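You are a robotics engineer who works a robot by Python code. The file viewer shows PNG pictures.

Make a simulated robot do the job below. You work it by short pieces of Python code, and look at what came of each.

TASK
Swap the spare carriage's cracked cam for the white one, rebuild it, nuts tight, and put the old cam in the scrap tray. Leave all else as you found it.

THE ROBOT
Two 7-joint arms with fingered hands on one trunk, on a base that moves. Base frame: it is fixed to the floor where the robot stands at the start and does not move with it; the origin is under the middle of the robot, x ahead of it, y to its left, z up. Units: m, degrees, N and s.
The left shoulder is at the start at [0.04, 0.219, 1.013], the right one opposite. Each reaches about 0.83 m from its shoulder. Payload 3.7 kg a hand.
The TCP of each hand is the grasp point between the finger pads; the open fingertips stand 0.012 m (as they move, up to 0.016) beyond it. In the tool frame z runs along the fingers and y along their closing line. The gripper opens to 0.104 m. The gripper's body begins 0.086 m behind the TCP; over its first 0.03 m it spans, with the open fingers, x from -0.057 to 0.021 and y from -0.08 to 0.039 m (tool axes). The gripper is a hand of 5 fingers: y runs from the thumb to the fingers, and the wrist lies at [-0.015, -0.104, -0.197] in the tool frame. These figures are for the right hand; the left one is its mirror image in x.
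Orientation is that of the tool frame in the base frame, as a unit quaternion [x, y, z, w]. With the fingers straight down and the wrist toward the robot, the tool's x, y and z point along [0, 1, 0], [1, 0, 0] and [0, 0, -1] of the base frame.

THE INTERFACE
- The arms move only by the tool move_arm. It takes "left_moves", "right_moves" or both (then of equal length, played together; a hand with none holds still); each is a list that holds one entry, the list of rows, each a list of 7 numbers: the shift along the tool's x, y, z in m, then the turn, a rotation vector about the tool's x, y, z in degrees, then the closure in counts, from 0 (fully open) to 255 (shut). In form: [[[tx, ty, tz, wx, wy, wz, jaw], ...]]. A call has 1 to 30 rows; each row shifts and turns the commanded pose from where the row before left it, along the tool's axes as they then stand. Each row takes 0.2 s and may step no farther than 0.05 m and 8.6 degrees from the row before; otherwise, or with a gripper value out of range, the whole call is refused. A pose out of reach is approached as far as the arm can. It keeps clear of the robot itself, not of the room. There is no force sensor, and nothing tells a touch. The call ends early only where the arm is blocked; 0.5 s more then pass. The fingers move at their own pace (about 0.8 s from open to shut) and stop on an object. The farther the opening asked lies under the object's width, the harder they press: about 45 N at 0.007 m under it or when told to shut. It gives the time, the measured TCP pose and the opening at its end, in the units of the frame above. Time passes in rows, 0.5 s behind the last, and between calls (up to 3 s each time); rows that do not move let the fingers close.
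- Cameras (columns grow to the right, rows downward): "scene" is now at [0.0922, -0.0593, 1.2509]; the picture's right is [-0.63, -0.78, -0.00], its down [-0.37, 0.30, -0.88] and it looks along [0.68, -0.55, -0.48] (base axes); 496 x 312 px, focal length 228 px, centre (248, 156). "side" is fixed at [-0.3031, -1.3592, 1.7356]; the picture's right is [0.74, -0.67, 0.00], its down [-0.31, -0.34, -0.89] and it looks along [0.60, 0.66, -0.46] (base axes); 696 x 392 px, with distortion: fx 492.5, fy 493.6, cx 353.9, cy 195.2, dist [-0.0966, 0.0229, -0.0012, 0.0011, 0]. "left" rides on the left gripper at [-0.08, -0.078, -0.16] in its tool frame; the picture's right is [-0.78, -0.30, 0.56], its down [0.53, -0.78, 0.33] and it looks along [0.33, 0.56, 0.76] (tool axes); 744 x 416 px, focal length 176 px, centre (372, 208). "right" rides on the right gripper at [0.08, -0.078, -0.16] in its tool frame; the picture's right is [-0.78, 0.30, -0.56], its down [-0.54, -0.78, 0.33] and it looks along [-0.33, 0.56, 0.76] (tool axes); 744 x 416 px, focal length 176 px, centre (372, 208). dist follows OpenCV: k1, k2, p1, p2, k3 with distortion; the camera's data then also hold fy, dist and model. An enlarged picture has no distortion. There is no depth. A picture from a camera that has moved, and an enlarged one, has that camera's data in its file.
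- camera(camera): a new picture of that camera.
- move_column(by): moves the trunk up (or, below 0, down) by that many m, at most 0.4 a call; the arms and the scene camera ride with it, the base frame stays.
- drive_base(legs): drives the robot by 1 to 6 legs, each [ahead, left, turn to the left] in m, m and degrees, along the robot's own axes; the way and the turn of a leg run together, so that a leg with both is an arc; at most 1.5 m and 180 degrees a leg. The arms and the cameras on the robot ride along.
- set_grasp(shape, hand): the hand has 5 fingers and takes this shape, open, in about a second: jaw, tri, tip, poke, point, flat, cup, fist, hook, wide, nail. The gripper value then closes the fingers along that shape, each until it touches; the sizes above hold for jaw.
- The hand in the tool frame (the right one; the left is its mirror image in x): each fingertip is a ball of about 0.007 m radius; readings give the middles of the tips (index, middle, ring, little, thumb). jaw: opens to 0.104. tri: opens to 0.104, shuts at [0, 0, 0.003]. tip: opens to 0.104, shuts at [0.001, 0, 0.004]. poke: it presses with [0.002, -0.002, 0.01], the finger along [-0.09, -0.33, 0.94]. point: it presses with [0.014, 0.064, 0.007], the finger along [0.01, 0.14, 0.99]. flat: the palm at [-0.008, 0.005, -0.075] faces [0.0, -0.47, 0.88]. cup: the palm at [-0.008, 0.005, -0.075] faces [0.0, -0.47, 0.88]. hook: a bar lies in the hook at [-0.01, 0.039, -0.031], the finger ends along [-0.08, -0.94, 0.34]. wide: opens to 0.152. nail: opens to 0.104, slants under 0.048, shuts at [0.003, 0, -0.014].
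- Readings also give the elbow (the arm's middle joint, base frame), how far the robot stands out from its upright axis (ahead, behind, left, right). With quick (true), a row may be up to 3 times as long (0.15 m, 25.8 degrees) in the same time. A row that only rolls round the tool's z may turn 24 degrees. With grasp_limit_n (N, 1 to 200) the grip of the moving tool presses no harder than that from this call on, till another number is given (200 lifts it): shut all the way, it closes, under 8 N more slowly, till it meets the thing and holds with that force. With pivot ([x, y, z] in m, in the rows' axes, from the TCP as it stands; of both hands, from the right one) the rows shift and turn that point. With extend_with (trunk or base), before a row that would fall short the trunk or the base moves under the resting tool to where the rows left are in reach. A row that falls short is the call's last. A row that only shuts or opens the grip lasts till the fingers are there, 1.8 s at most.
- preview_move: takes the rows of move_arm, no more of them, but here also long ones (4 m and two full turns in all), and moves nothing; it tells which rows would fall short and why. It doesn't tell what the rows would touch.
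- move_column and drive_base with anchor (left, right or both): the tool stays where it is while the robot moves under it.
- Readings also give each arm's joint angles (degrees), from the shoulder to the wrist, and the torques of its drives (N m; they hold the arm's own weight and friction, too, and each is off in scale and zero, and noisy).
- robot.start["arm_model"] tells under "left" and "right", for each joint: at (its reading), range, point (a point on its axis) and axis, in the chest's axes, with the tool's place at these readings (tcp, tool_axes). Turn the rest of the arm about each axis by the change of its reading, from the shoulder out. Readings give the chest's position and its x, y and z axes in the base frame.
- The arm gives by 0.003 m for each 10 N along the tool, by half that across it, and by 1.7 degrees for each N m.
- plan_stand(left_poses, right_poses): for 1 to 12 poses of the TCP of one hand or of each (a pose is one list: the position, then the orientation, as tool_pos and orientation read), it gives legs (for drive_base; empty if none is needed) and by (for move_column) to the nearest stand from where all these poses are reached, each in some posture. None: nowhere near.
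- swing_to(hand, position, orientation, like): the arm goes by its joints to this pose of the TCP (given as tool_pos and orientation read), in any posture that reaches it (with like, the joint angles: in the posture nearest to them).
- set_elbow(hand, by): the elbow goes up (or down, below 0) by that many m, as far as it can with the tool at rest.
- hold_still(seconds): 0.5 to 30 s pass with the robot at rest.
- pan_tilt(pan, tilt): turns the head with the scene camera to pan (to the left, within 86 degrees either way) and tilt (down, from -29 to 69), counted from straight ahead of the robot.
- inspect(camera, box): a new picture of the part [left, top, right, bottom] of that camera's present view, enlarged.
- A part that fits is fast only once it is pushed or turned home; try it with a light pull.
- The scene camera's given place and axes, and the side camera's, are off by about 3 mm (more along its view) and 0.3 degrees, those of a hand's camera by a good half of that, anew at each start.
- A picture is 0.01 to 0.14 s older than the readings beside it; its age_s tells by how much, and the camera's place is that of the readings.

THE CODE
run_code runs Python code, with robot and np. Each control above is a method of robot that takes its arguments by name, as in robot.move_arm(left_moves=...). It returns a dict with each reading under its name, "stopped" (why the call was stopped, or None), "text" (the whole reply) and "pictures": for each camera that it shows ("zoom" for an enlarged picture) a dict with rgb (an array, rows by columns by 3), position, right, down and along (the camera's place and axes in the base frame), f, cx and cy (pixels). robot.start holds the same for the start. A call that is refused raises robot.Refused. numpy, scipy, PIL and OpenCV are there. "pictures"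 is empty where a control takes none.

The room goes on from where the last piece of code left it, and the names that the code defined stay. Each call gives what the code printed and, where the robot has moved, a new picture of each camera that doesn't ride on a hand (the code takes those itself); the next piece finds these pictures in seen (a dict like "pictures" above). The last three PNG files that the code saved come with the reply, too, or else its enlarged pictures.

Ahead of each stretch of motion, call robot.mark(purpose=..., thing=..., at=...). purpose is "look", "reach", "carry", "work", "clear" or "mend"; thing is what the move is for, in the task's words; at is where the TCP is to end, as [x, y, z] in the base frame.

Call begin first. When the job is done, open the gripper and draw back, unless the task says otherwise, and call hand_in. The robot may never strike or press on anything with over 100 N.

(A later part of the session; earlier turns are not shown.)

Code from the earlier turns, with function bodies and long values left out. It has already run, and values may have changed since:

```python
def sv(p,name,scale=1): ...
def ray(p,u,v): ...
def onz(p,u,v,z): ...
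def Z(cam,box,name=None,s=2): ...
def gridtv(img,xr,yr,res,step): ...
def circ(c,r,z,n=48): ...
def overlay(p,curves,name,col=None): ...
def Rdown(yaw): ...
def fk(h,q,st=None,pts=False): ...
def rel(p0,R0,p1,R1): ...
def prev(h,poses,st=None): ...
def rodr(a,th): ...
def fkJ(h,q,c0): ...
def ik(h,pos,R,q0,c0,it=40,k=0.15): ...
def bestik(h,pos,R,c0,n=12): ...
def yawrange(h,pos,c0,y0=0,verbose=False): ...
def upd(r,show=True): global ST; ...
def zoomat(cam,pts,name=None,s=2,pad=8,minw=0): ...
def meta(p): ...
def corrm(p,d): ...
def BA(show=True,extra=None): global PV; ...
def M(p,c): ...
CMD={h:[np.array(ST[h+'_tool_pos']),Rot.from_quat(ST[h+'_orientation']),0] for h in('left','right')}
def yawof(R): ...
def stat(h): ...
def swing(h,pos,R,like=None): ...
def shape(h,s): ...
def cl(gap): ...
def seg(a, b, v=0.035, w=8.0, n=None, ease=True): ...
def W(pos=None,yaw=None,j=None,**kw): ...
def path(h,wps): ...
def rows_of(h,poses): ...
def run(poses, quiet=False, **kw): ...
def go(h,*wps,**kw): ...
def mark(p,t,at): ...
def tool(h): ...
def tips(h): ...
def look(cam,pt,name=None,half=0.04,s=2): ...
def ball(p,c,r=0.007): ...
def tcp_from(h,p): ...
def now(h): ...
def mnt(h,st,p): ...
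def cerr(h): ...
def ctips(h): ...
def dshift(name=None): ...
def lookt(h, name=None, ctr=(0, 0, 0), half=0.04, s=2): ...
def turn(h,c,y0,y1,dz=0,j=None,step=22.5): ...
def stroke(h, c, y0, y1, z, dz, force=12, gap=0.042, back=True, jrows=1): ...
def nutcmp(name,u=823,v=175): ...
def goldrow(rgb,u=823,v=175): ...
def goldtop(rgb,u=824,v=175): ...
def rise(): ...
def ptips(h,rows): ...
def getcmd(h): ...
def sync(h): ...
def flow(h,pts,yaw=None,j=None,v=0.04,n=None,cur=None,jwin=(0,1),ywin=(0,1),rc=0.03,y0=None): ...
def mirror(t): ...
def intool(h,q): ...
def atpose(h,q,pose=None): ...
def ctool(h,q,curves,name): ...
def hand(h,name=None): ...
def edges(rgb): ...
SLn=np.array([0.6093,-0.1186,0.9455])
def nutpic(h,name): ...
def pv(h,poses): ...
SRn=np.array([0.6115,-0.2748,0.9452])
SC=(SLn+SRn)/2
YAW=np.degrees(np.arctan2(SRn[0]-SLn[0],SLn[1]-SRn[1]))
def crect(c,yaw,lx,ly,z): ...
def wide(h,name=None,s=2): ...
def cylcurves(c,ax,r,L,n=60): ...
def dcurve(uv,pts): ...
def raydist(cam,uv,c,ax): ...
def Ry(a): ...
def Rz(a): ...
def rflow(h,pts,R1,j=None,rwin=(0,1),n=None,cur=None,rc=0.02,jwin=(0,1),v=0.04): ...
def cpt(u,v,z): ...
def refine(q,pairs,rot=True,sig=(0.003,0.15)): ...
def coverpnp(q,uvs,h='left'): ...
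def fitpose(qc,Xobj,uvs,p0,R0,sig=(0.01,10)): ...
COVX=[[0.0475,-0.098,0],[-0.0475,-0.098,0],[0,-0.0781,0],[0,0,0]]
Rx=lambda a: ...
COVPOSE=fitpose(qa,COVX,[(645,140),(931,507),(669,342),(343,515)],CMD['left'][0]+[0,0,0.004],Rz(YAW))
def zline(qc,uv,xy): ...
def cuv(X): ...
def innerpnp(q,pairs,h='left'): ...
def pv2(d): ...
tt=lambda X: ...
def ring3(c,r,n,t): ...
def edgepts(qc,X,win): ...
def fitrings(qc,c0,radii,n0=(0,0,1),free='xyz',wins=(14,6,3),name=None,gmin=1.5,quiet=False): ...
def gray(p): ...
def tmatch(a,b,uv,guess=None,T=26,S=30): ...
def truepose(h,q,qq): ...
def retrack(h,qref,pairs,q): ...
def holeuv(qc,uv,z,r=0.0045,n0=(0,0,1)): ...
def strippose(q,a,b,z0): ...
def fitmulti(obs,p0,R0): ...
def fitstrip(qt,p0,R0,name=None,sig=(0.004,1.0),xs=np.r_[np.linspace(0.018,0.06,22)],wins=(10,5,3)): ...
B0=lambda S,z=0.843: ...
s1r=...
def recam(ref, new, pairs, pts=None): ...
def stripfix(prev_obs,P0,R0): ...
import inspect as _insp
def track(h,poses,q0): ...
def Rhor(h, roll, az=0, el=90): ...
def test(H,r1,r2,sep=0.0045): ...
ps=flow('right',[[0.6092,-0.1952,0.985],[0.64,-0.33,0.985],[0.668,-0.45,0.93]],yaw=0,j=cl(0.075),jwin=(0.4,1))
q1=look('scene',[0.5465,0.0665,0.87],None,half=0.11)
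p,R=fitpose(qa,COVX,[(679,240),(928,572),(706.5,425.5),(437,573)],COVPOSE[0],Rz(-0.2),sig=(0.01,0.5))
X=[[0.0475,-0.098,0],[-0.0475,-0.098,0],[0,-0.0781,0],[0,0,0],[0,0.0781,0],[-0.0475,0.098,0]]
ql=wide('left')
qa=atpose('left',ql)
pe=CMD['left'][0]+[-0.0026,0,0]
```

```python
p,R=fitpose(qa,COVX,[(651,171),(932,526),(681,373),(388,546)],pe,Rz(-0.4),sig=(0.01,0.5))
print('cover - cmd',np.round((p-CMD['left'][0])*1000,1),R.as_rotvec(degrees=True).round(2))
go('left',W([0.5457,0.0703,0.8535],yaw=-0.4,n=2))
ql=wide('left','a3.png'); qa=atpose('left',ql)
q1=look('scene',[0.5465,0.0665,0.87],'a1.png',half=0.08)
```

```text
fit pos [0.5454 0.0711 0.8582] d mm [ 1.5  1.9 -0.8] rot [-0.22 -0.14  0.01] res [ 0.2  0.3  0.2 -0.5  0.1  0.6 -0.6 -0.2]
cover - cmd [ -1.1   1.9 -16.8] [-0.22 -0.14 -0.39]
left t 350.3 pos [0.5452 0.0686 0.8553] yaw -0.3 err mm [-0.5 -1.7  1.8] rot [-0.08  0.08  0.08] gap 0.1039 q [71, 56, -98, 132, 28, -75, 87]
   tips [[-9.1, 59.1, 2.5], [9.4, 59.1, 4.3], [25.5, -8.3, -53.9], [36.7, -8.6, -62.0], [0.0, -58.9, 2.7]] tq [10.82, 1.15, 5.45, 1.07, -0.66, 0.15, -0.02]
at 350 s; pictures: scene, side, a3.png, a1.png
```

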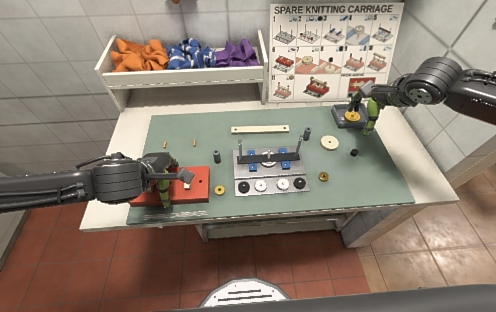

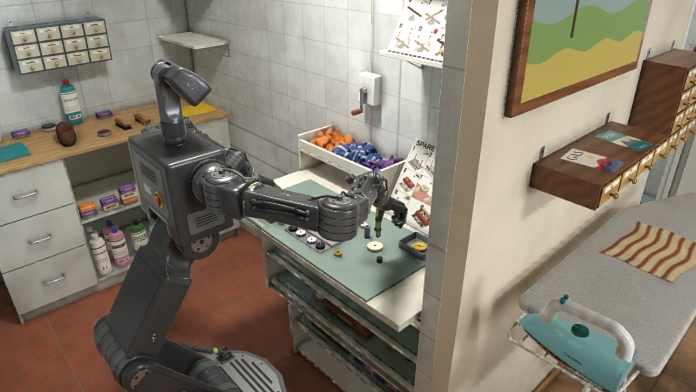

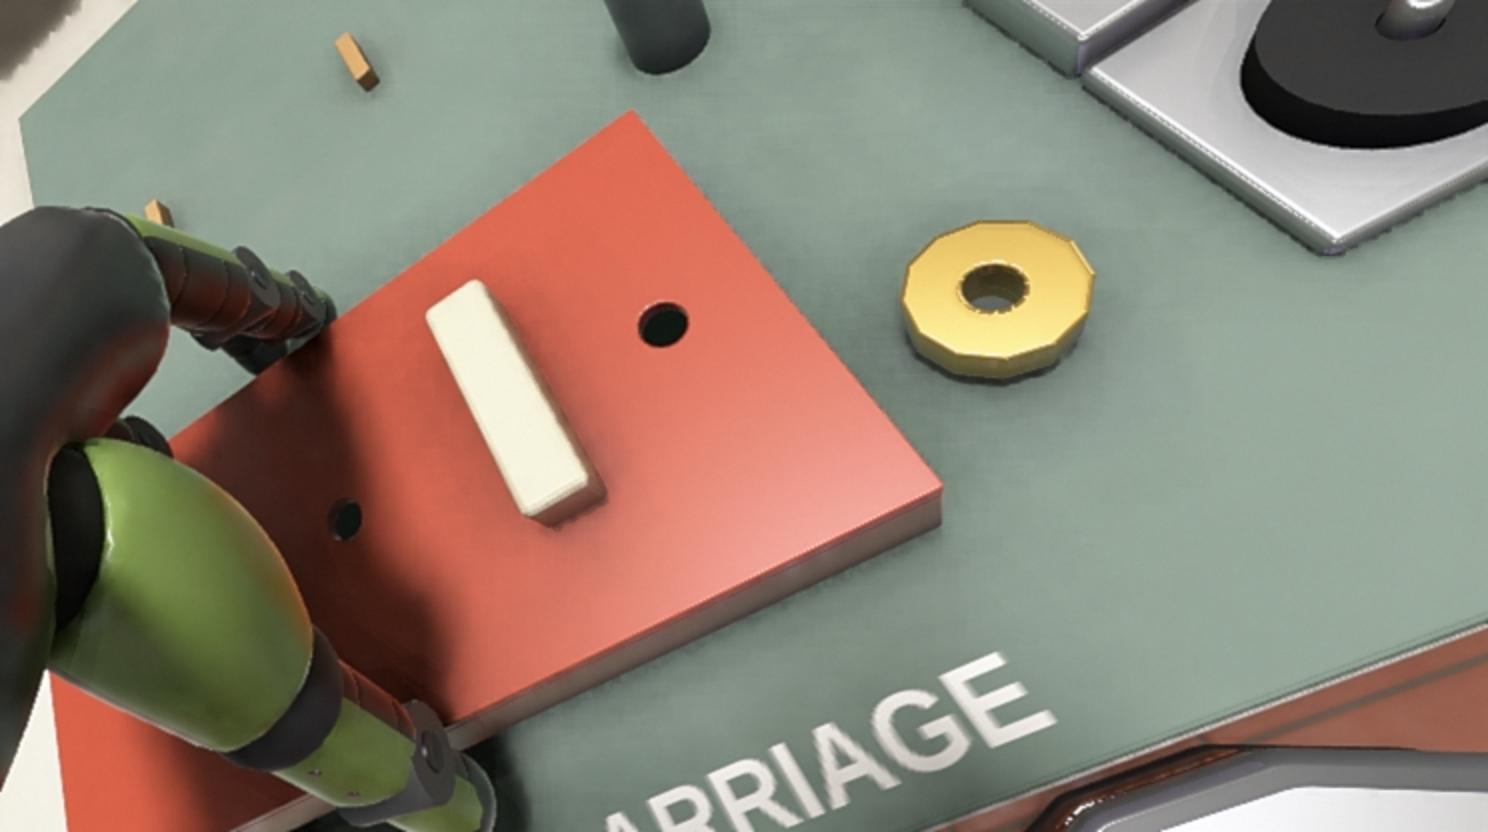

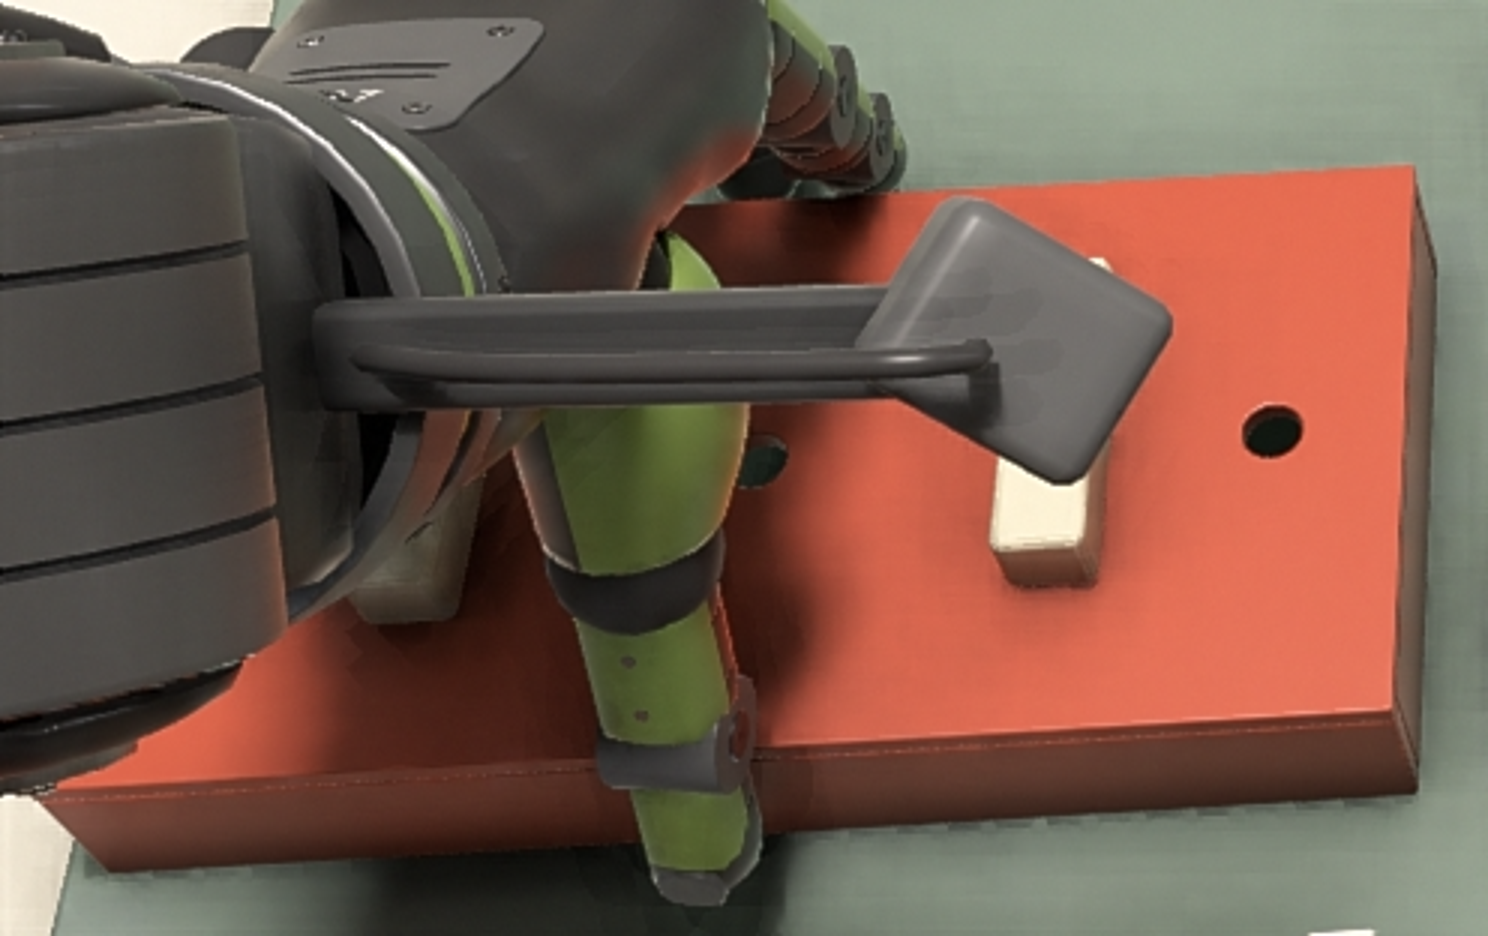

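```python
qt=intool('left',ql)
Rt0=Rdown(0).inv()
p,R=fitpose(qt,COVX,[(633,110),(942,487),(663,325),(346,519)],np.array([0,0,-0.005]),Rt0,sig=(0.01,0.5))
go('left',W(j=255,n=1),W(n=2),grasp_limit_n=20)
mark('carry','red cover',[0.6104,-0.1967,0.8655])
go('left',W(d=[0,0,0.012],n=1),W(d=[0,0,0.03],n=1),grasp_limit_n=20)
ql2=wide('left'); qt2=intool('left',ql2)
def covcurves(p,R):
    return [p+R.apply(crect([0,0],0,0.095,0.196,0)),p+R.apply(crect([0,0],0,0.095,0.196,-0.029))]+[p+R.apply(circ([0,v],0.0045,0)) for v in (0,-0.0781,0.0781)]
overlay(qt2,covcurves(p,R),'a3.png')
```

```text
fit pos [-0.0005  0.     -0.0049] d mm [-0.5  0.   0.1] rot [-0.14 -0.16  0.16] res [ 0.4 -0.1 -0.1 -0.8  0.3  0.9 -0.6  0.2]
left t 351.6 pos [0.5453 0.0694 0.855 ] yaw -0.2 err mm [-0.4 -0.9  1.5] rot [-0.08  0.08  0.24] gap 0.0942 q [71, 56, -98, 132, 28, -75, 87]
   tips [[-8.7, 54.4, 4.7], [9.7, 50.9, 4.2], [25.9, -7.5, -59.0], [35.3, -8.5, -64.9], [0.1, -55.2, 3.5]] tq [10.01, 0.74, 5.02, 0.63, -0.74, -0.01, 0.0]
left t 352.5 pos [0.5454 0.0701 0.8951] yaw -0.2 err mm [-0.3 -0.2 -0.4] rot [0.   0.   0.24] gap 0.0938 q [76, 58, -95, 136, 35, -79, 85]
   tips [[-7.2, 54.1, 4.0], [8.4, 52.2, 3.6], [25.5, -6.4, -63.6], [36.0, -7.6, -70.1], [0.3, -54.4, 2.1]] tq [11.18, 0.24, 6.52, 0.71, -0.99, 0.28, 0.04]
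at 353 s; pictures: scene, side, a3.png
```

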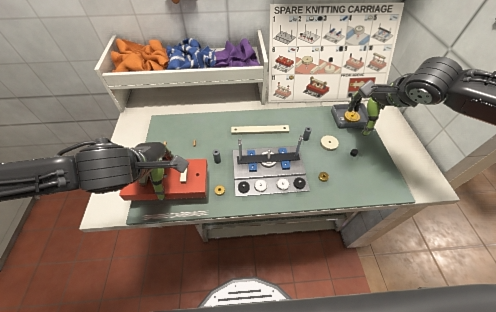

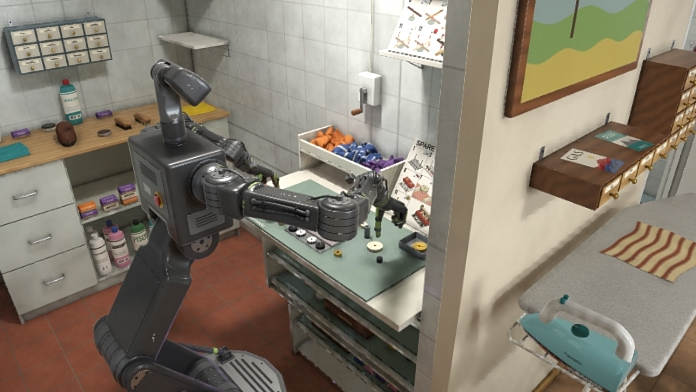

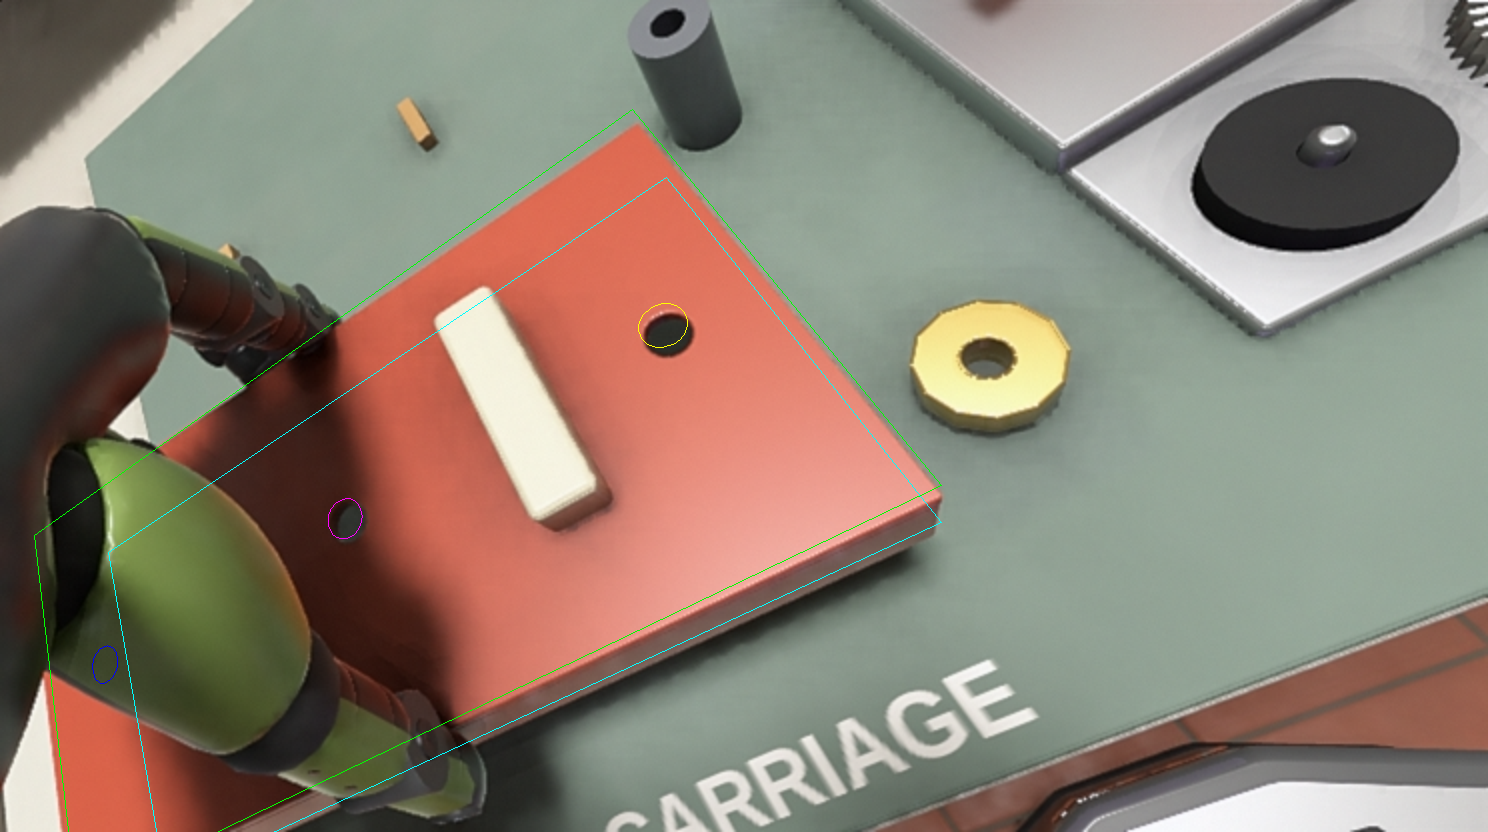

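```python
COVX5=COVX+[[-0.0475,-0.098,-0.029]]
pc,Rc=fitpose(qt2,COVX5,[(640,124),(941,493),(667,333),(348,520),(935,533)],p,Rt0,sig=(0.01,5))
print((Rdown(0)*Rc).as_rotvec(degrees=True))
q1=look('scene',[0.5465,0.0665,0.89],'a1.png',half=0.11)
q2=look('side',[0.5465,0.03,0.89],'a2.png',half=0.09)
```

```text
fit pos [-0.0004  0.0002 -0.0039] d mm [0.1 0.2 1. ] rot [0.48 2.11 0.24] res [-0.2  0.1 -0.5  0.1  0.8  0.9 -0.7 -0.4  0.6 -0.8]
[ 2.10664167  0.48289817 -0.23874903]
at 353 s; pictures: a1.png, a2.png
```

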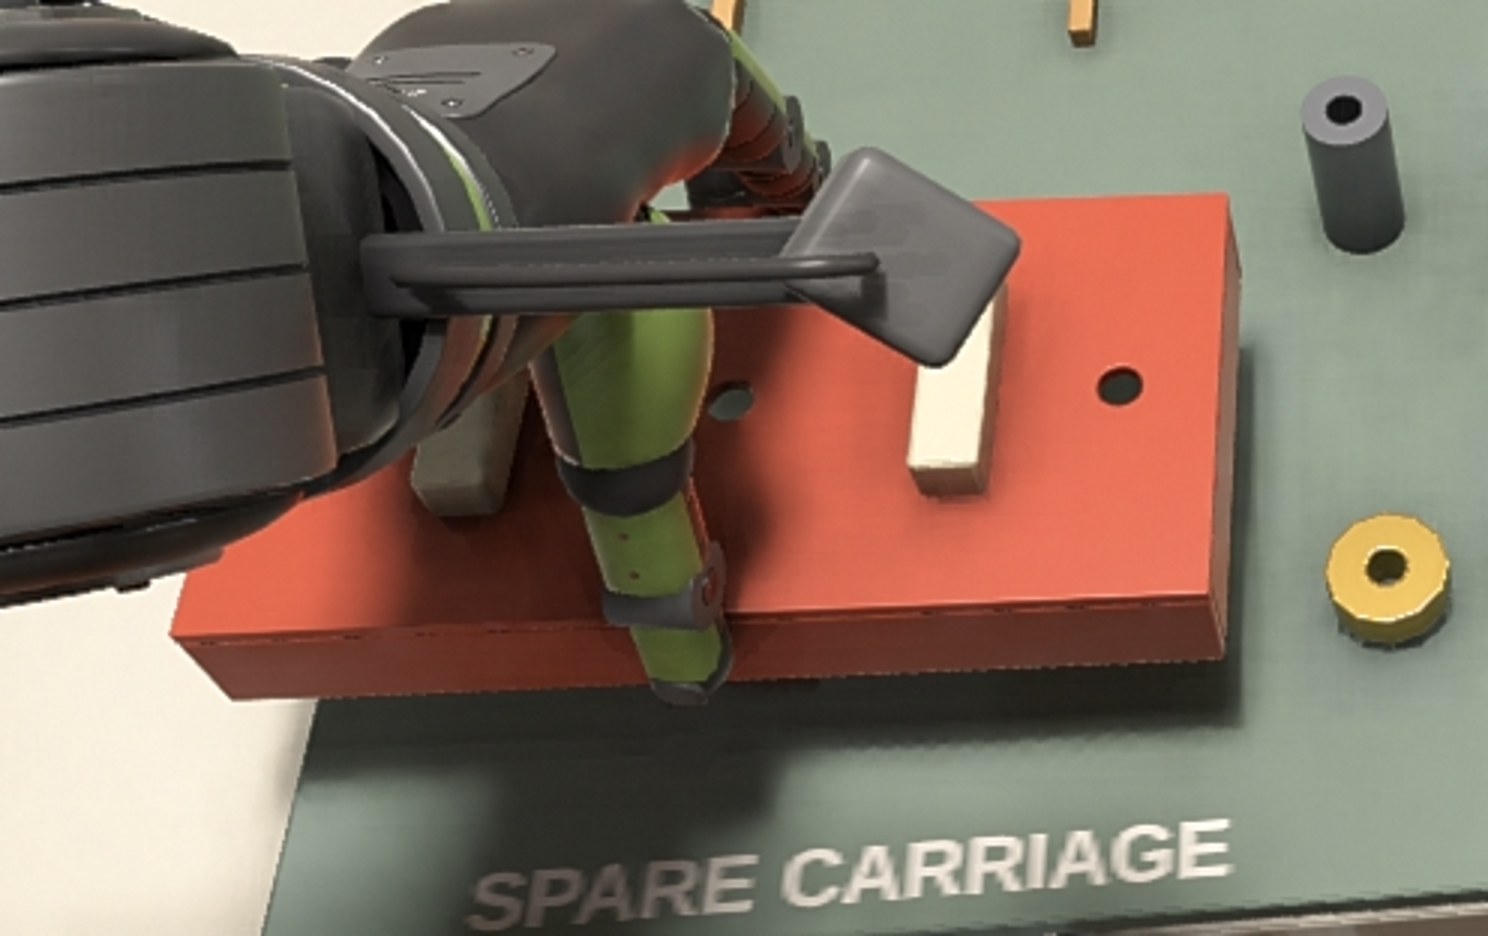

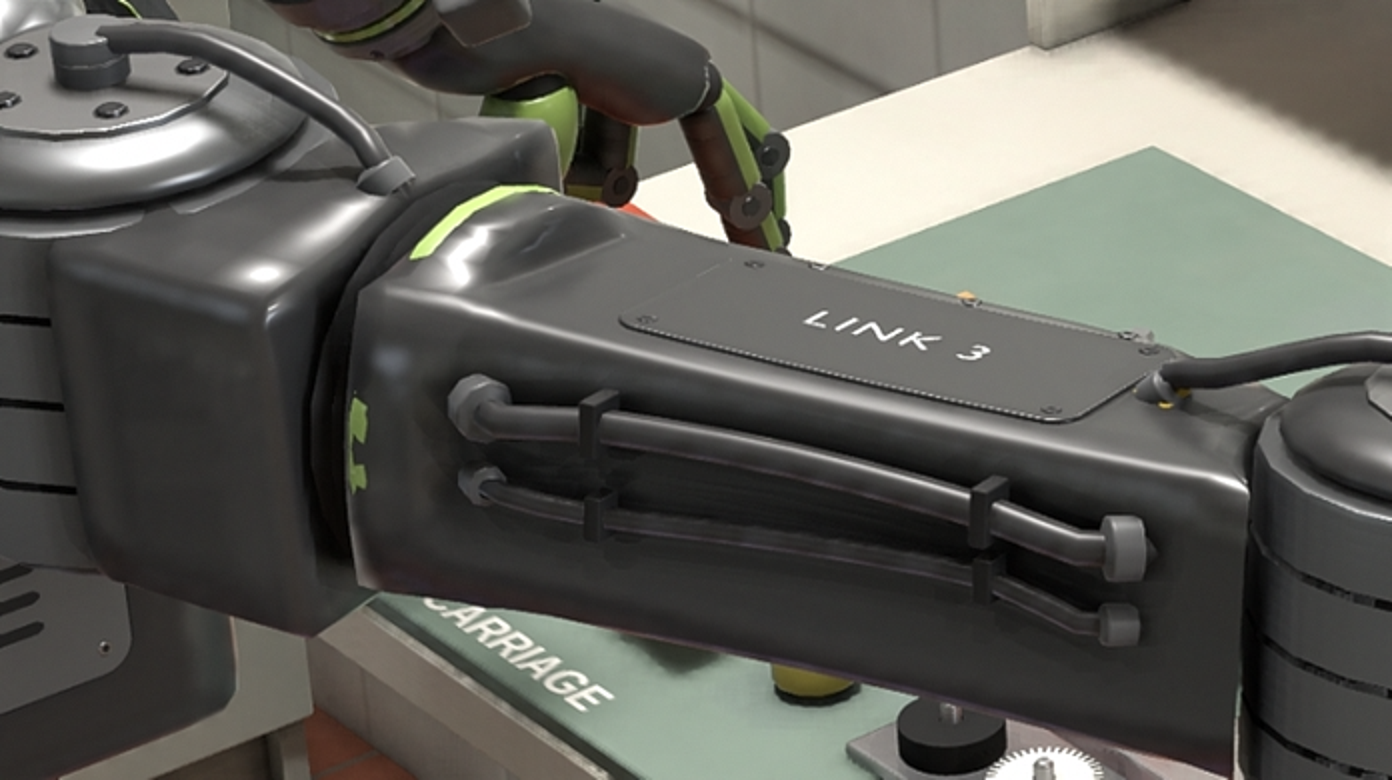

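```python
def handfor(pobj,Robj,pin,Rin):
    R=Robj*Rin.inv(); return np.array(pobj)-R.apply(pin),R
ph,Rh=handfor([SC[0],SC[1],0.956],Rz(YAW),pc,Rc); print(ph,(Rh*Rdown(0).inv()).as_rotvec(degrees=True))
c=CMD['left'][0]
ps=rflow('left',[[c[0]+0.01,c[1]-0.005,1.0],[ph[0],ph[1],1.0],[ph[0],ph[1],0.975]],Rh,rwin=(0,0.4),rc=0.02,v=0.033,n=14)
ps+=seg(ps[-1],[ph,Rh,255],n=2)
print(np.round([x[0] for x in ps],3))
if pv('left',ps): run({'left':ps},grasp_limit_n=20)
ql3=wide('left'); qt3=intool('left',ql3)
overlay(qt3,covcurves(pc,Rc),'a3.png')
q1=look('scene',[0.61,-0.197,0.93],'a1.png',half=0.1)
q2=look('side',[0.61,-0.197,0.93],'a2.png',half=0.09)
```

```text
[ 0.61024995 -0.19643432  0.95207862] [-2.10321667 -0.49772714  1.0455828 ]
[[ 0.547  0.07   0.907]
 [ 0.548  0.069  0.923]
 [ 0.55   0.068  0.943]
 [ 0.553  0.067  0.967]
 [ 0.556  0.062  0.994]
 [ 0.562  0.035  1.   ]
 [ 0.568  0.005  1.   ]
 [ 0.575 -0.026  1.   ]
 [ 0.581 -0.057  1.   ]
 [ 0.587 -0.087  1.   ]
 [ 0.593 -0.116  1.   ]
 [ 0.599 -0.143  1.   ]
 [ 0.604 -0.166  1.   ]
 [ 0.608 -0.186  0.998]
 [ 0.61  -0.196  0.986]
 [ 0.61  -0.196  0.975]
 [ 0.61  -0.196  0.964]
 [ 0.61  -0.196  0.952]]
left t 356.8 pos [ 0.6105 -0.1971  0.9517] yaw 1.0 err mm [ 0.3 -0.7 -0.4] rot [ 0.08  0.09 -0.07] gap 0.0935 q [87, 5, -92, 99, 49, -90, 96]
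   tips [[-9.1, 52.7, 5.3], [8.6, 50.7, 3.4], [25.1, -3.9, -66.0], [37.6, -6.4, -70.1], [0.2, -55.7, 3.9]] tq [15.26, -0.82, 6.74, 0.02, -0.99, 0.05, 0.08]
at 357 s; pictures: scene, side, a3.png, a1.png, a2.png
```

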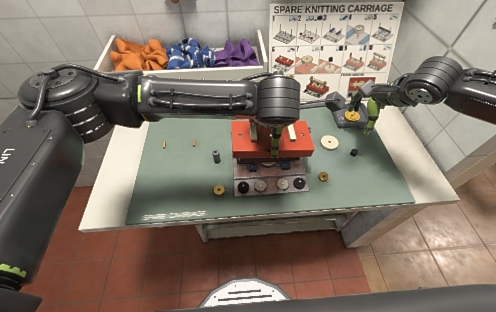

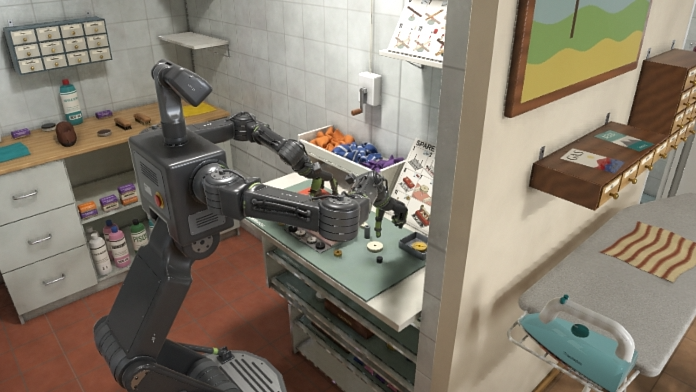

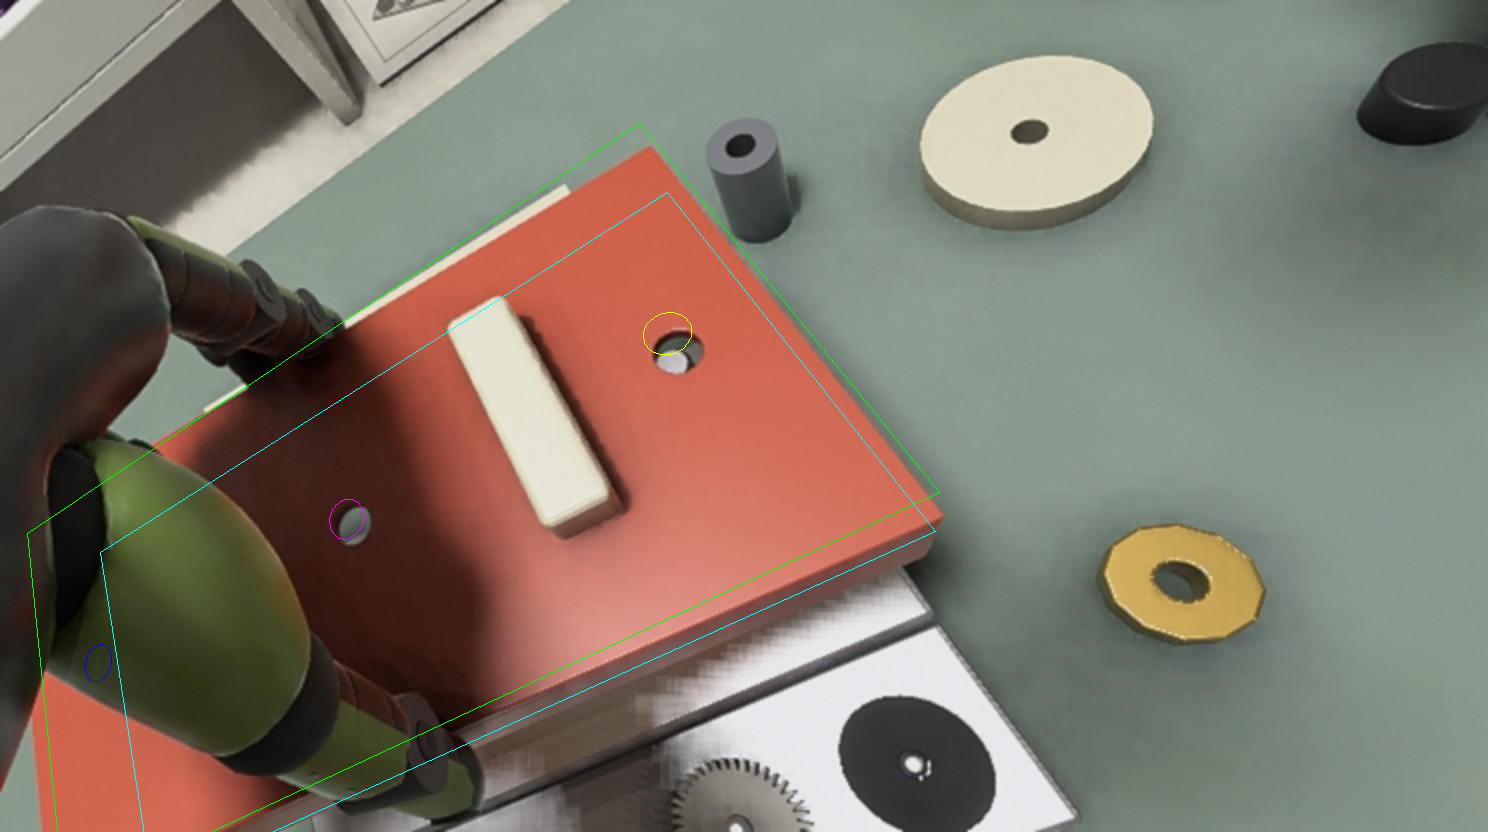

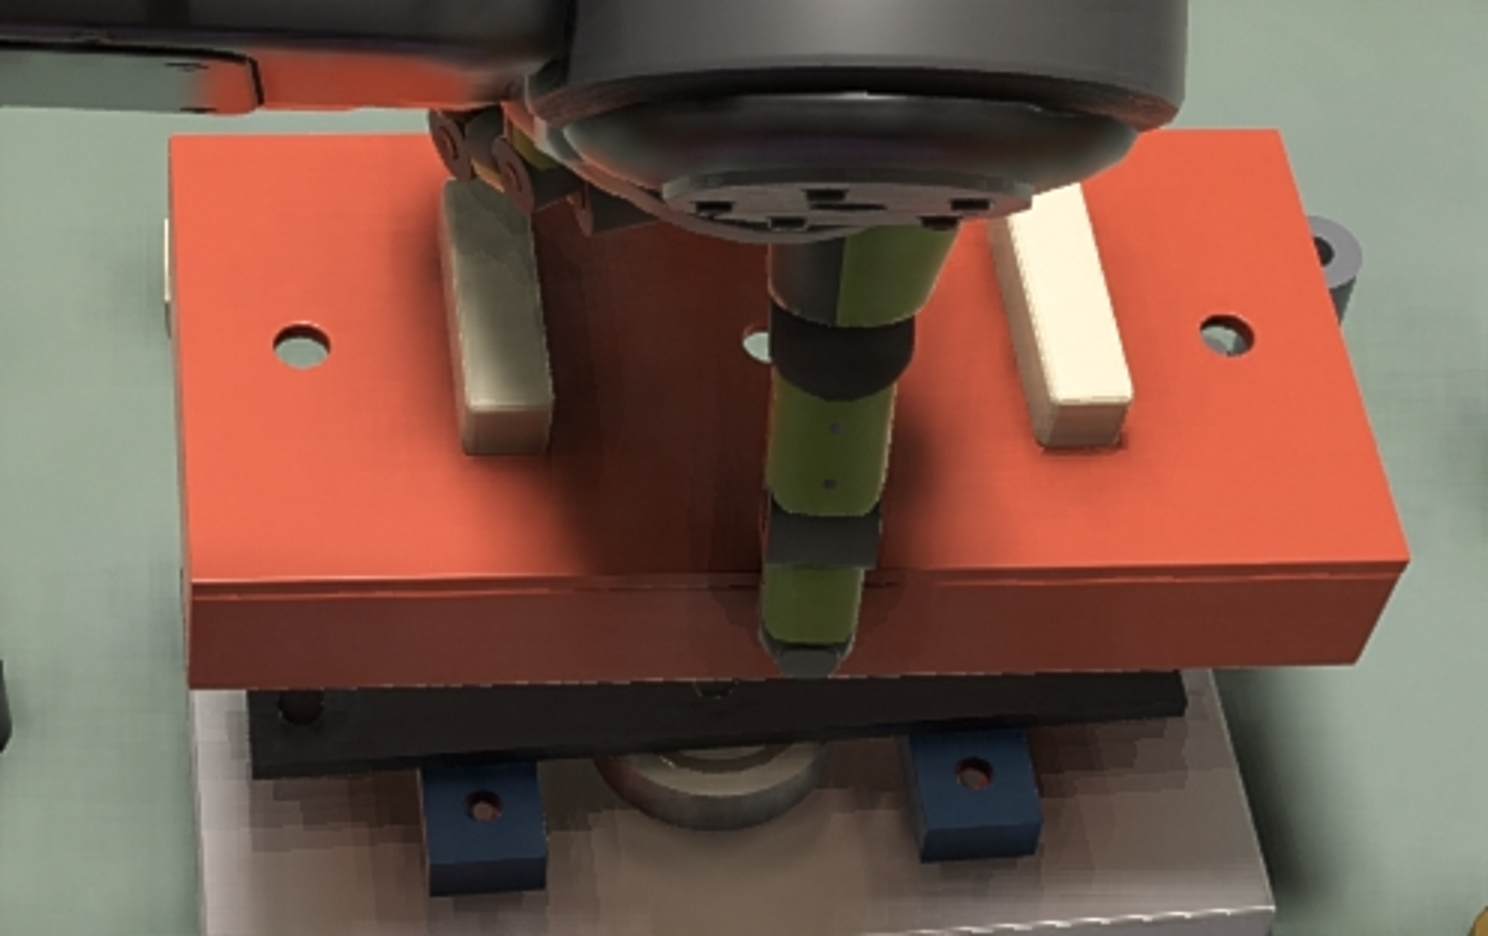

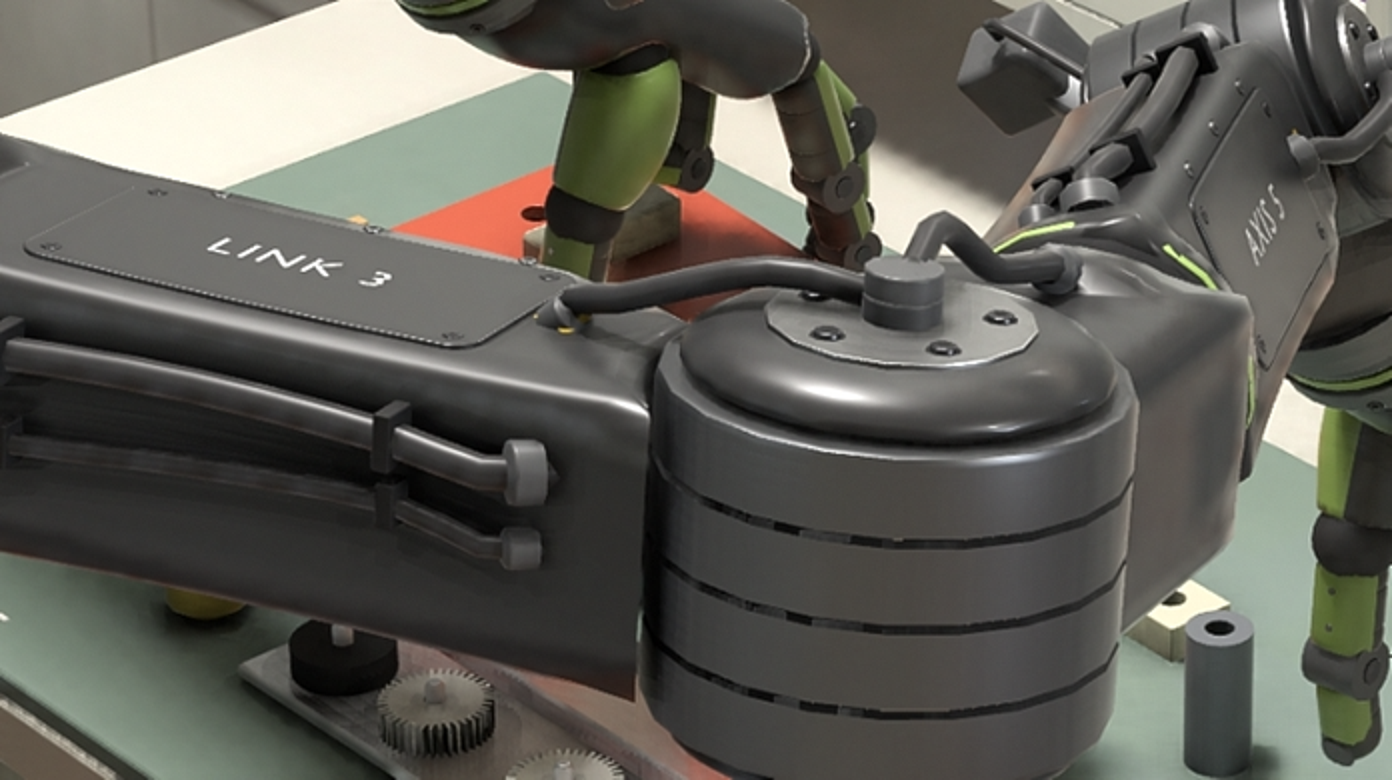

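```python
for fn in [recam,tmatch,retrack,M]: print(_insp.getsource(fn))
pc2,Rc2=fitpose(qt3,COVX5,[(651,146),(942,517),(678.5,352),(352,524),(927,556)],pc,Rc,sig=(0.01,5))
print('in hand tilt',(Rdown(0)*Rc2).as_rotvec(degrees=True))
print('world by cmd',CMD['left'][0]+CMD['left'][1].apply(pc2),(CMD['left'][1]*Rc2).as_rotvec(degrees=True))
X8=[[0.0475,0.098,0],[0.0475,-0.098,0],[-0.0475,0.098,0],[-0.0475,-0.098,0],[0,0.0781,0],[0,-0.0781,0],[-0.0475,0.098,-0.029],[-0.0475,-0.098,-0.029]]
uv8=[(170,136),(1278,129),(191,581),(1409,559),(302,344),(1227,335),(190,688),(1355,663)]
pw,Rw=fitpose(q1,X8,uv8,np.array([SC[0],SC[1],0.956]),Rz(YAW),sig=(0.01,5))
print(Rw.as_rotvec(degrees=True))
print(q1['position'],s1r['position'],q1['f'],s1r['f'])
sv(s1r,'a2.png')
qz=Z('left',[415,180,477,226]); sv(qz,'a3.png')
```

```text
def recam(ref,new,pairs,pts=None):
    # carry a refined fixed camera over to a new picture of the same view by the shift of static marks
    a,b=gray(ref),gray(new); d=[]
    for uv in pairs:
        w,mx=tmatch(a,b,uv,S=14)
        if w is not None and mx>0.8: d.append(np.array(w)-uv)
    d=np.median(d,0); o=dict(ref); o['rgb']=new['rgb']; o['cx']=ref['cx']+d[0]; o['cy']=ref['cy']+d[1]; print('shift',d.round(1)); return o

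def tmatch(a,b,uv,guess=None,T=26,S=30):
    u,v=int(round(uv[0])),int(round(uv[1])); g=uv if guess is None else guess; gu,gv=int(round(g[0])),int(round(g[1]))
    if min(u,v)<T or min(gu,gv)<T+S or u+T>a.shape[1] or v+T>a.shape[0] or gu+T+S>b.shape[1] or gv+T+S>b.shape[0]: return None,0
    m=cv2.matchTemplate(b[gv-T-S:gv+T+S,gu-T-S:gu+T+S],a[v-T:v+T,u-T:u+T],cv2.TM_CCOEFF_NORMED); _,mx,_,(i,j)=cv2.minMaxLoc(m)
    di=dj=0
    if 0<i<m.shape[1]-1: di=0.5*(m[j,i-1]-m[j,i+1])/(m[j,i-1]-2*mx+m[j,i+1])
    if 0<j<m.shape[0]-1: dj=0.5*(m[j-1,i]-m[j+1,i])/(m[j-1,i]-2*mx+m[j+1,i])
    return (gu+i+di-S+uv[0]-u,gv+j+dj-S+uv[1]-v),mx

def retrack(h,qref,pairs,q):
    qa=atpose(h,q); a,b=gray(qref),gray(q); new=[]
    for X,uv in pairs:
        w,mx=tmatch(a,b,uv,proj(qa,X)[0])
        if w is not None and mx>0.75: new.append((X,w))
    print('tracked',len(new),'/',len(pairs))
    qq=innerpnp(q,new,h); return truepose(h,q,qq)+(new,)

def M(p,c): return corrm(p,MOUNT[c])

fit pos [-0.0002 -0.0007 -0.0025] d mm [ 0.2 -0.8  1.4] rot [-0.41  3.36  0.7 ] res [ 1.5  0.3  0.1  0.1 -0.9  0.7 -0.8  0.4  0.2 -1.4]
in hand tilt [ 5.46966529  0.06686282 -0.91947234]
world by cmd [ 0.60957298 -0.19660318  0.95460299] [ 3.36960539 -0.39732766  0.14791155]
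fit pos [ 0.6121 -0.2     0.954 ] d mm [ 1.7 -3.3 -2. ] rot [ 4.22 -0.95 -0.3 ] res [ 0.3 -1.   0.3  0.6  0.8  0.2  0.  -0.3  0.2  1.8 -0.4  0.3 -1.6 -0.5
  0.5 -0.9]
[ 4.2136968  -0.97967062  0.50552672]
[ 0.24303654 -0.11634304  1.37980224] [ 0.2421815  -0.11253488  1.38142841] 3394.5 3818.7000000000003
at 357 s; pictures: a2.png, a3.png
```

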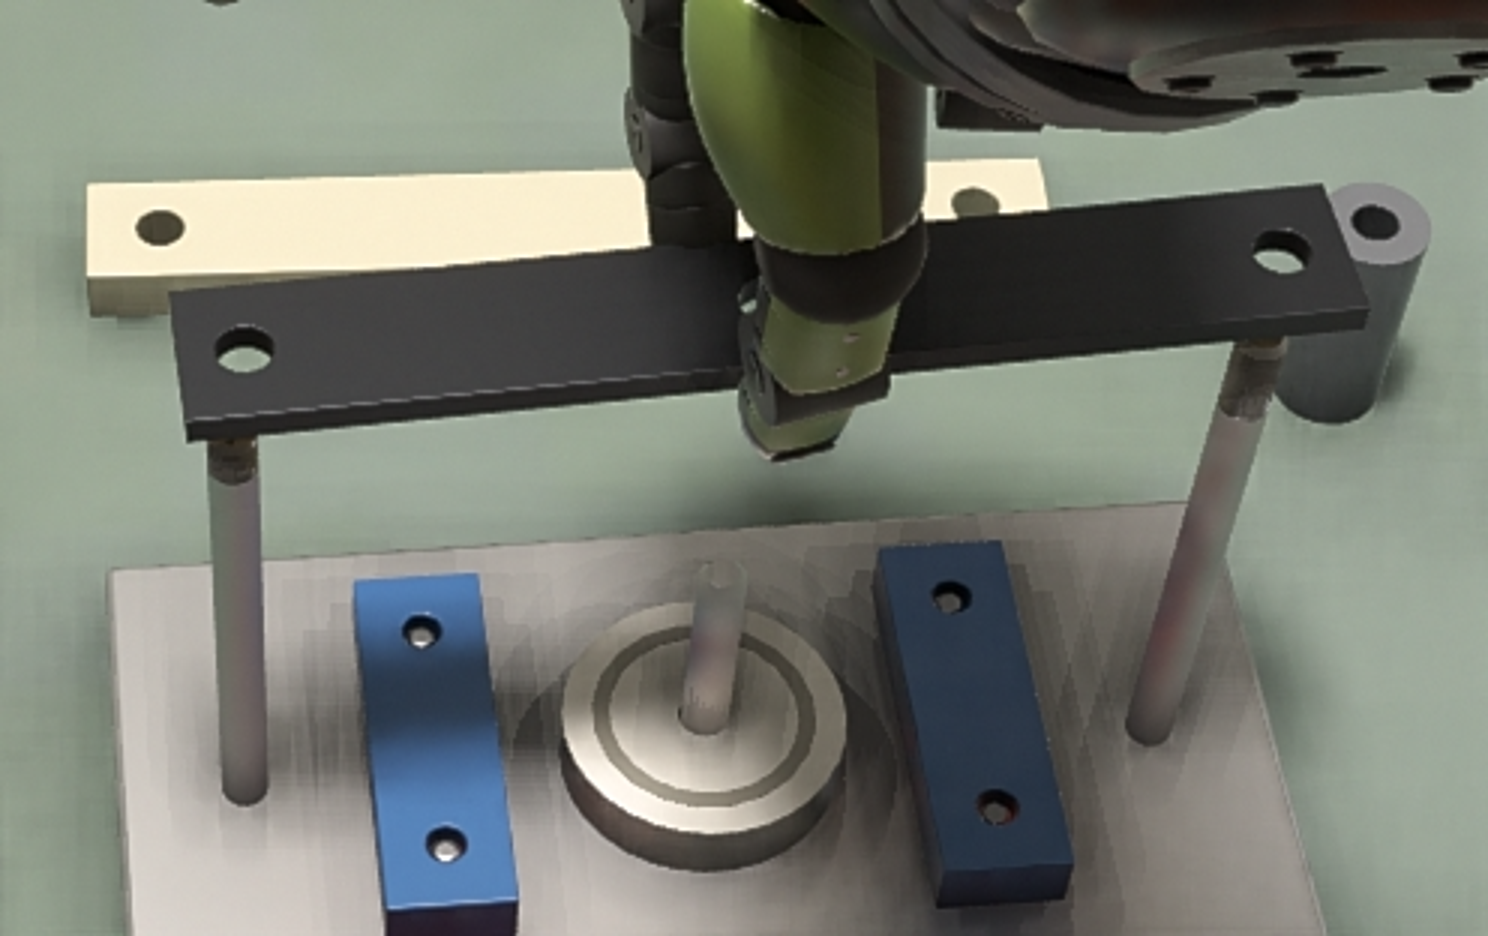

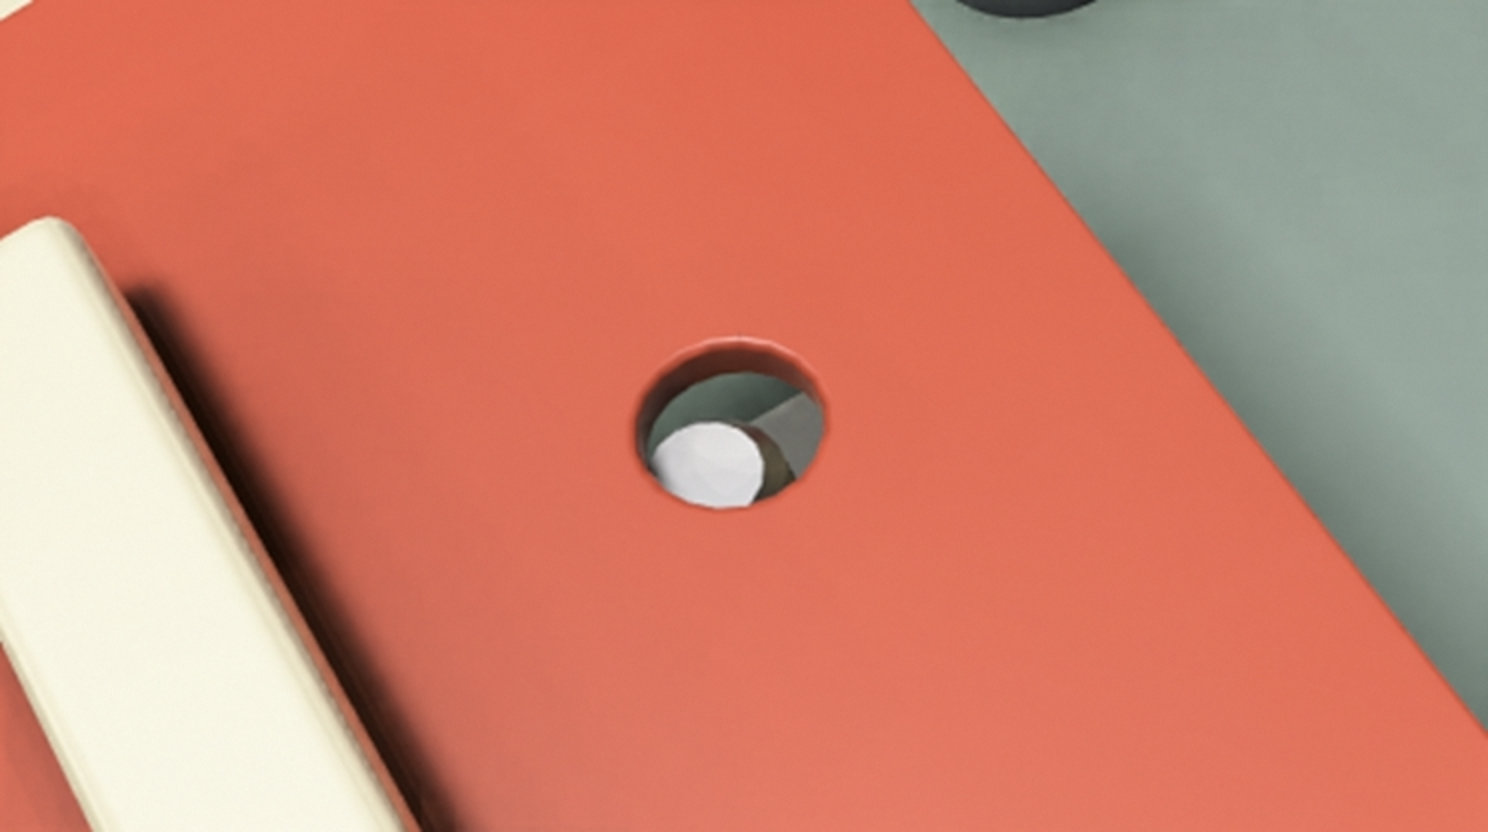

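```python
SM=[onz(s1r,u,v,0.855) for u,v in [(445,845),(997,807),(386,908),(517,900),(940,871),(1073,863)]]
print([cuv(x).round(4) for x in SM])
q1r=refine(q1,list(zip(SM,[(483,806),(973,773),(429,862),(547,855),(923,828),(1042,821)])),sig=(0.003,0.1))
pw,Rw=fitpose(q1r,X8,uv8,np.array([SC[0],SC[1],0.956]),Rz(YAW),sig=(0.01,5))
print(Rw.as_rotvec(degrees=True))
def holes(pw,Rw):
    for nm,v,S in [('L',0.0781,SLn),('R',-0.0781,SRn)]:
        print(nm,'hole(top) - stud top mm',np.round((pw+Rw.apply([0,v,0])-np.array(S))*1000,1))
holes(pw,Rw)
# stud top in cover frame through the hand camera
qzt=intool('left',qz)
def covframe(qc,u,v,zc,pc_,Rc_):
    o=Rc_.inv().apply(qc['position']-pc_); d=Rc_.inv().apply(ray(qc,u,v)); t=(zc-o[2])/d[2]; return o+t*d
print('hole',covframe(qzt,730,422,0,pc2,Rc2)*1000)
for zc in (-0.002,-0.003,-0.004,-0.005): print(zc,(covframe(qzt,707,468,zc,pc2,Rc2)-covframe(qzt,730,422,0,pc2,Rc2))*1000)
print('hole dia',np.linalg.norm(covframe(qzt,632,425,0,pc2,Rc2)-covframe(qzt,829,419,0,pc2,Rc2))*1000)
```

```text
[array([-0.0223,  0.0463,  0.855 ]), array([-0.0223, -0.0458,  0.855 ]), array([-0.0338,  0.057 ,  0.855 ]), array([-0.034 ,  0.0356,  0.855 ]), array([-0.0341, -0.0342,  0.855 ]), array([-0.0343, -0.0563,  0.855 ])]
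refine [-0.5  0.5 -1.1] [-0.   -0.   -0.01] res px [-0.6  0.1  0.9 -1.3  0.8  0.2 -0.6 -0.1  0.   0.7 -0.5  0.4]
fit pos [ 0.611  -0.1993  0.9546] d mm [ 0.6 -2.6 -1.4] rot [ 4.22 -0.95 -0.29] res [ 0.3 -1.   0.3  0.6  0.8  0.2  0.  -0.4  0.2  1.8 -0.4  0.3 -1.6 -0.5
  0.5 -0.9]
[ 4.21047217 -0.97672759  0.51259953]
L hole(top) - stud top mm [ 1.  -2.9 14.8]
R hole(top) - stud top mm [ 0.3 -2.4  3.6]
hole [  0.33911314 -78.4037834    0.        ]
-0.002 [-0.81836308  2.07367219 -2.        ]
-0.003 [-0.36566735  1.99451062 -3.        ]
-0.004 [ 0.08702837  1.91534905 -4.        ]
-0.005 [ 0.5397241   1.83618748 -5.        ]
hole dia 9.745281857249406
at 357 s; pictures: none, as the robot has not moved
```

```python
def correct(h,pw,Rw,pt,Rt,k=1.0):
    dR=Rt*Rw.inv(); c=CMD[h][0]
    d=np.array(pt)-pw; d[:2]*=k
    return pw+d-dR.apply(pw-c),dR*CMD[h][1]
ph,Rh=correct('left',pw,Rw,[SC[0],SC[1],0.9530],Rz(YAW),0.7); print(ph-CMD['left'][0])
go('left',W(ph,Rh,n=2),grasp_limit_n=20)
def covlook():
    global ql3,qt3,q1,qz
    ql3=wide('left'); qt3=intool('left',ql3)
    q1=look('scene',[0.61,-0.197,0.93],'a1.png',half=0.1)
    qz=Z('left',[415,180,477,226]); sv(qz,'a3.png'); sv(ql3,'a2.png')
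covlook()
```

```text
[-0.00049019  0.00165897 -0.00176017]
left t 357.6 pos [ 0.6101 -0.1948  0.9514] yaw 1.5 err mm [ 0.3 -0.   1.1] rot [0.32 0.02 0.16] gap 0.0942 q [85, 8, -91, 101, 48, -88, 98]
   tips [[-7.5, 51.6, 5.0], [10.1, 50.8, 4.3], [25.1, -3.9, -66.0], [37.6, -6.4, -70.1], [0.2, -55.7, 3.9]] tq [15.75, -1.36, 7.59, -0.3, -1.0, 0.08, 0.05]
at 358 s; pictures: scene, side, a1.png, a3.png, a2.png
```

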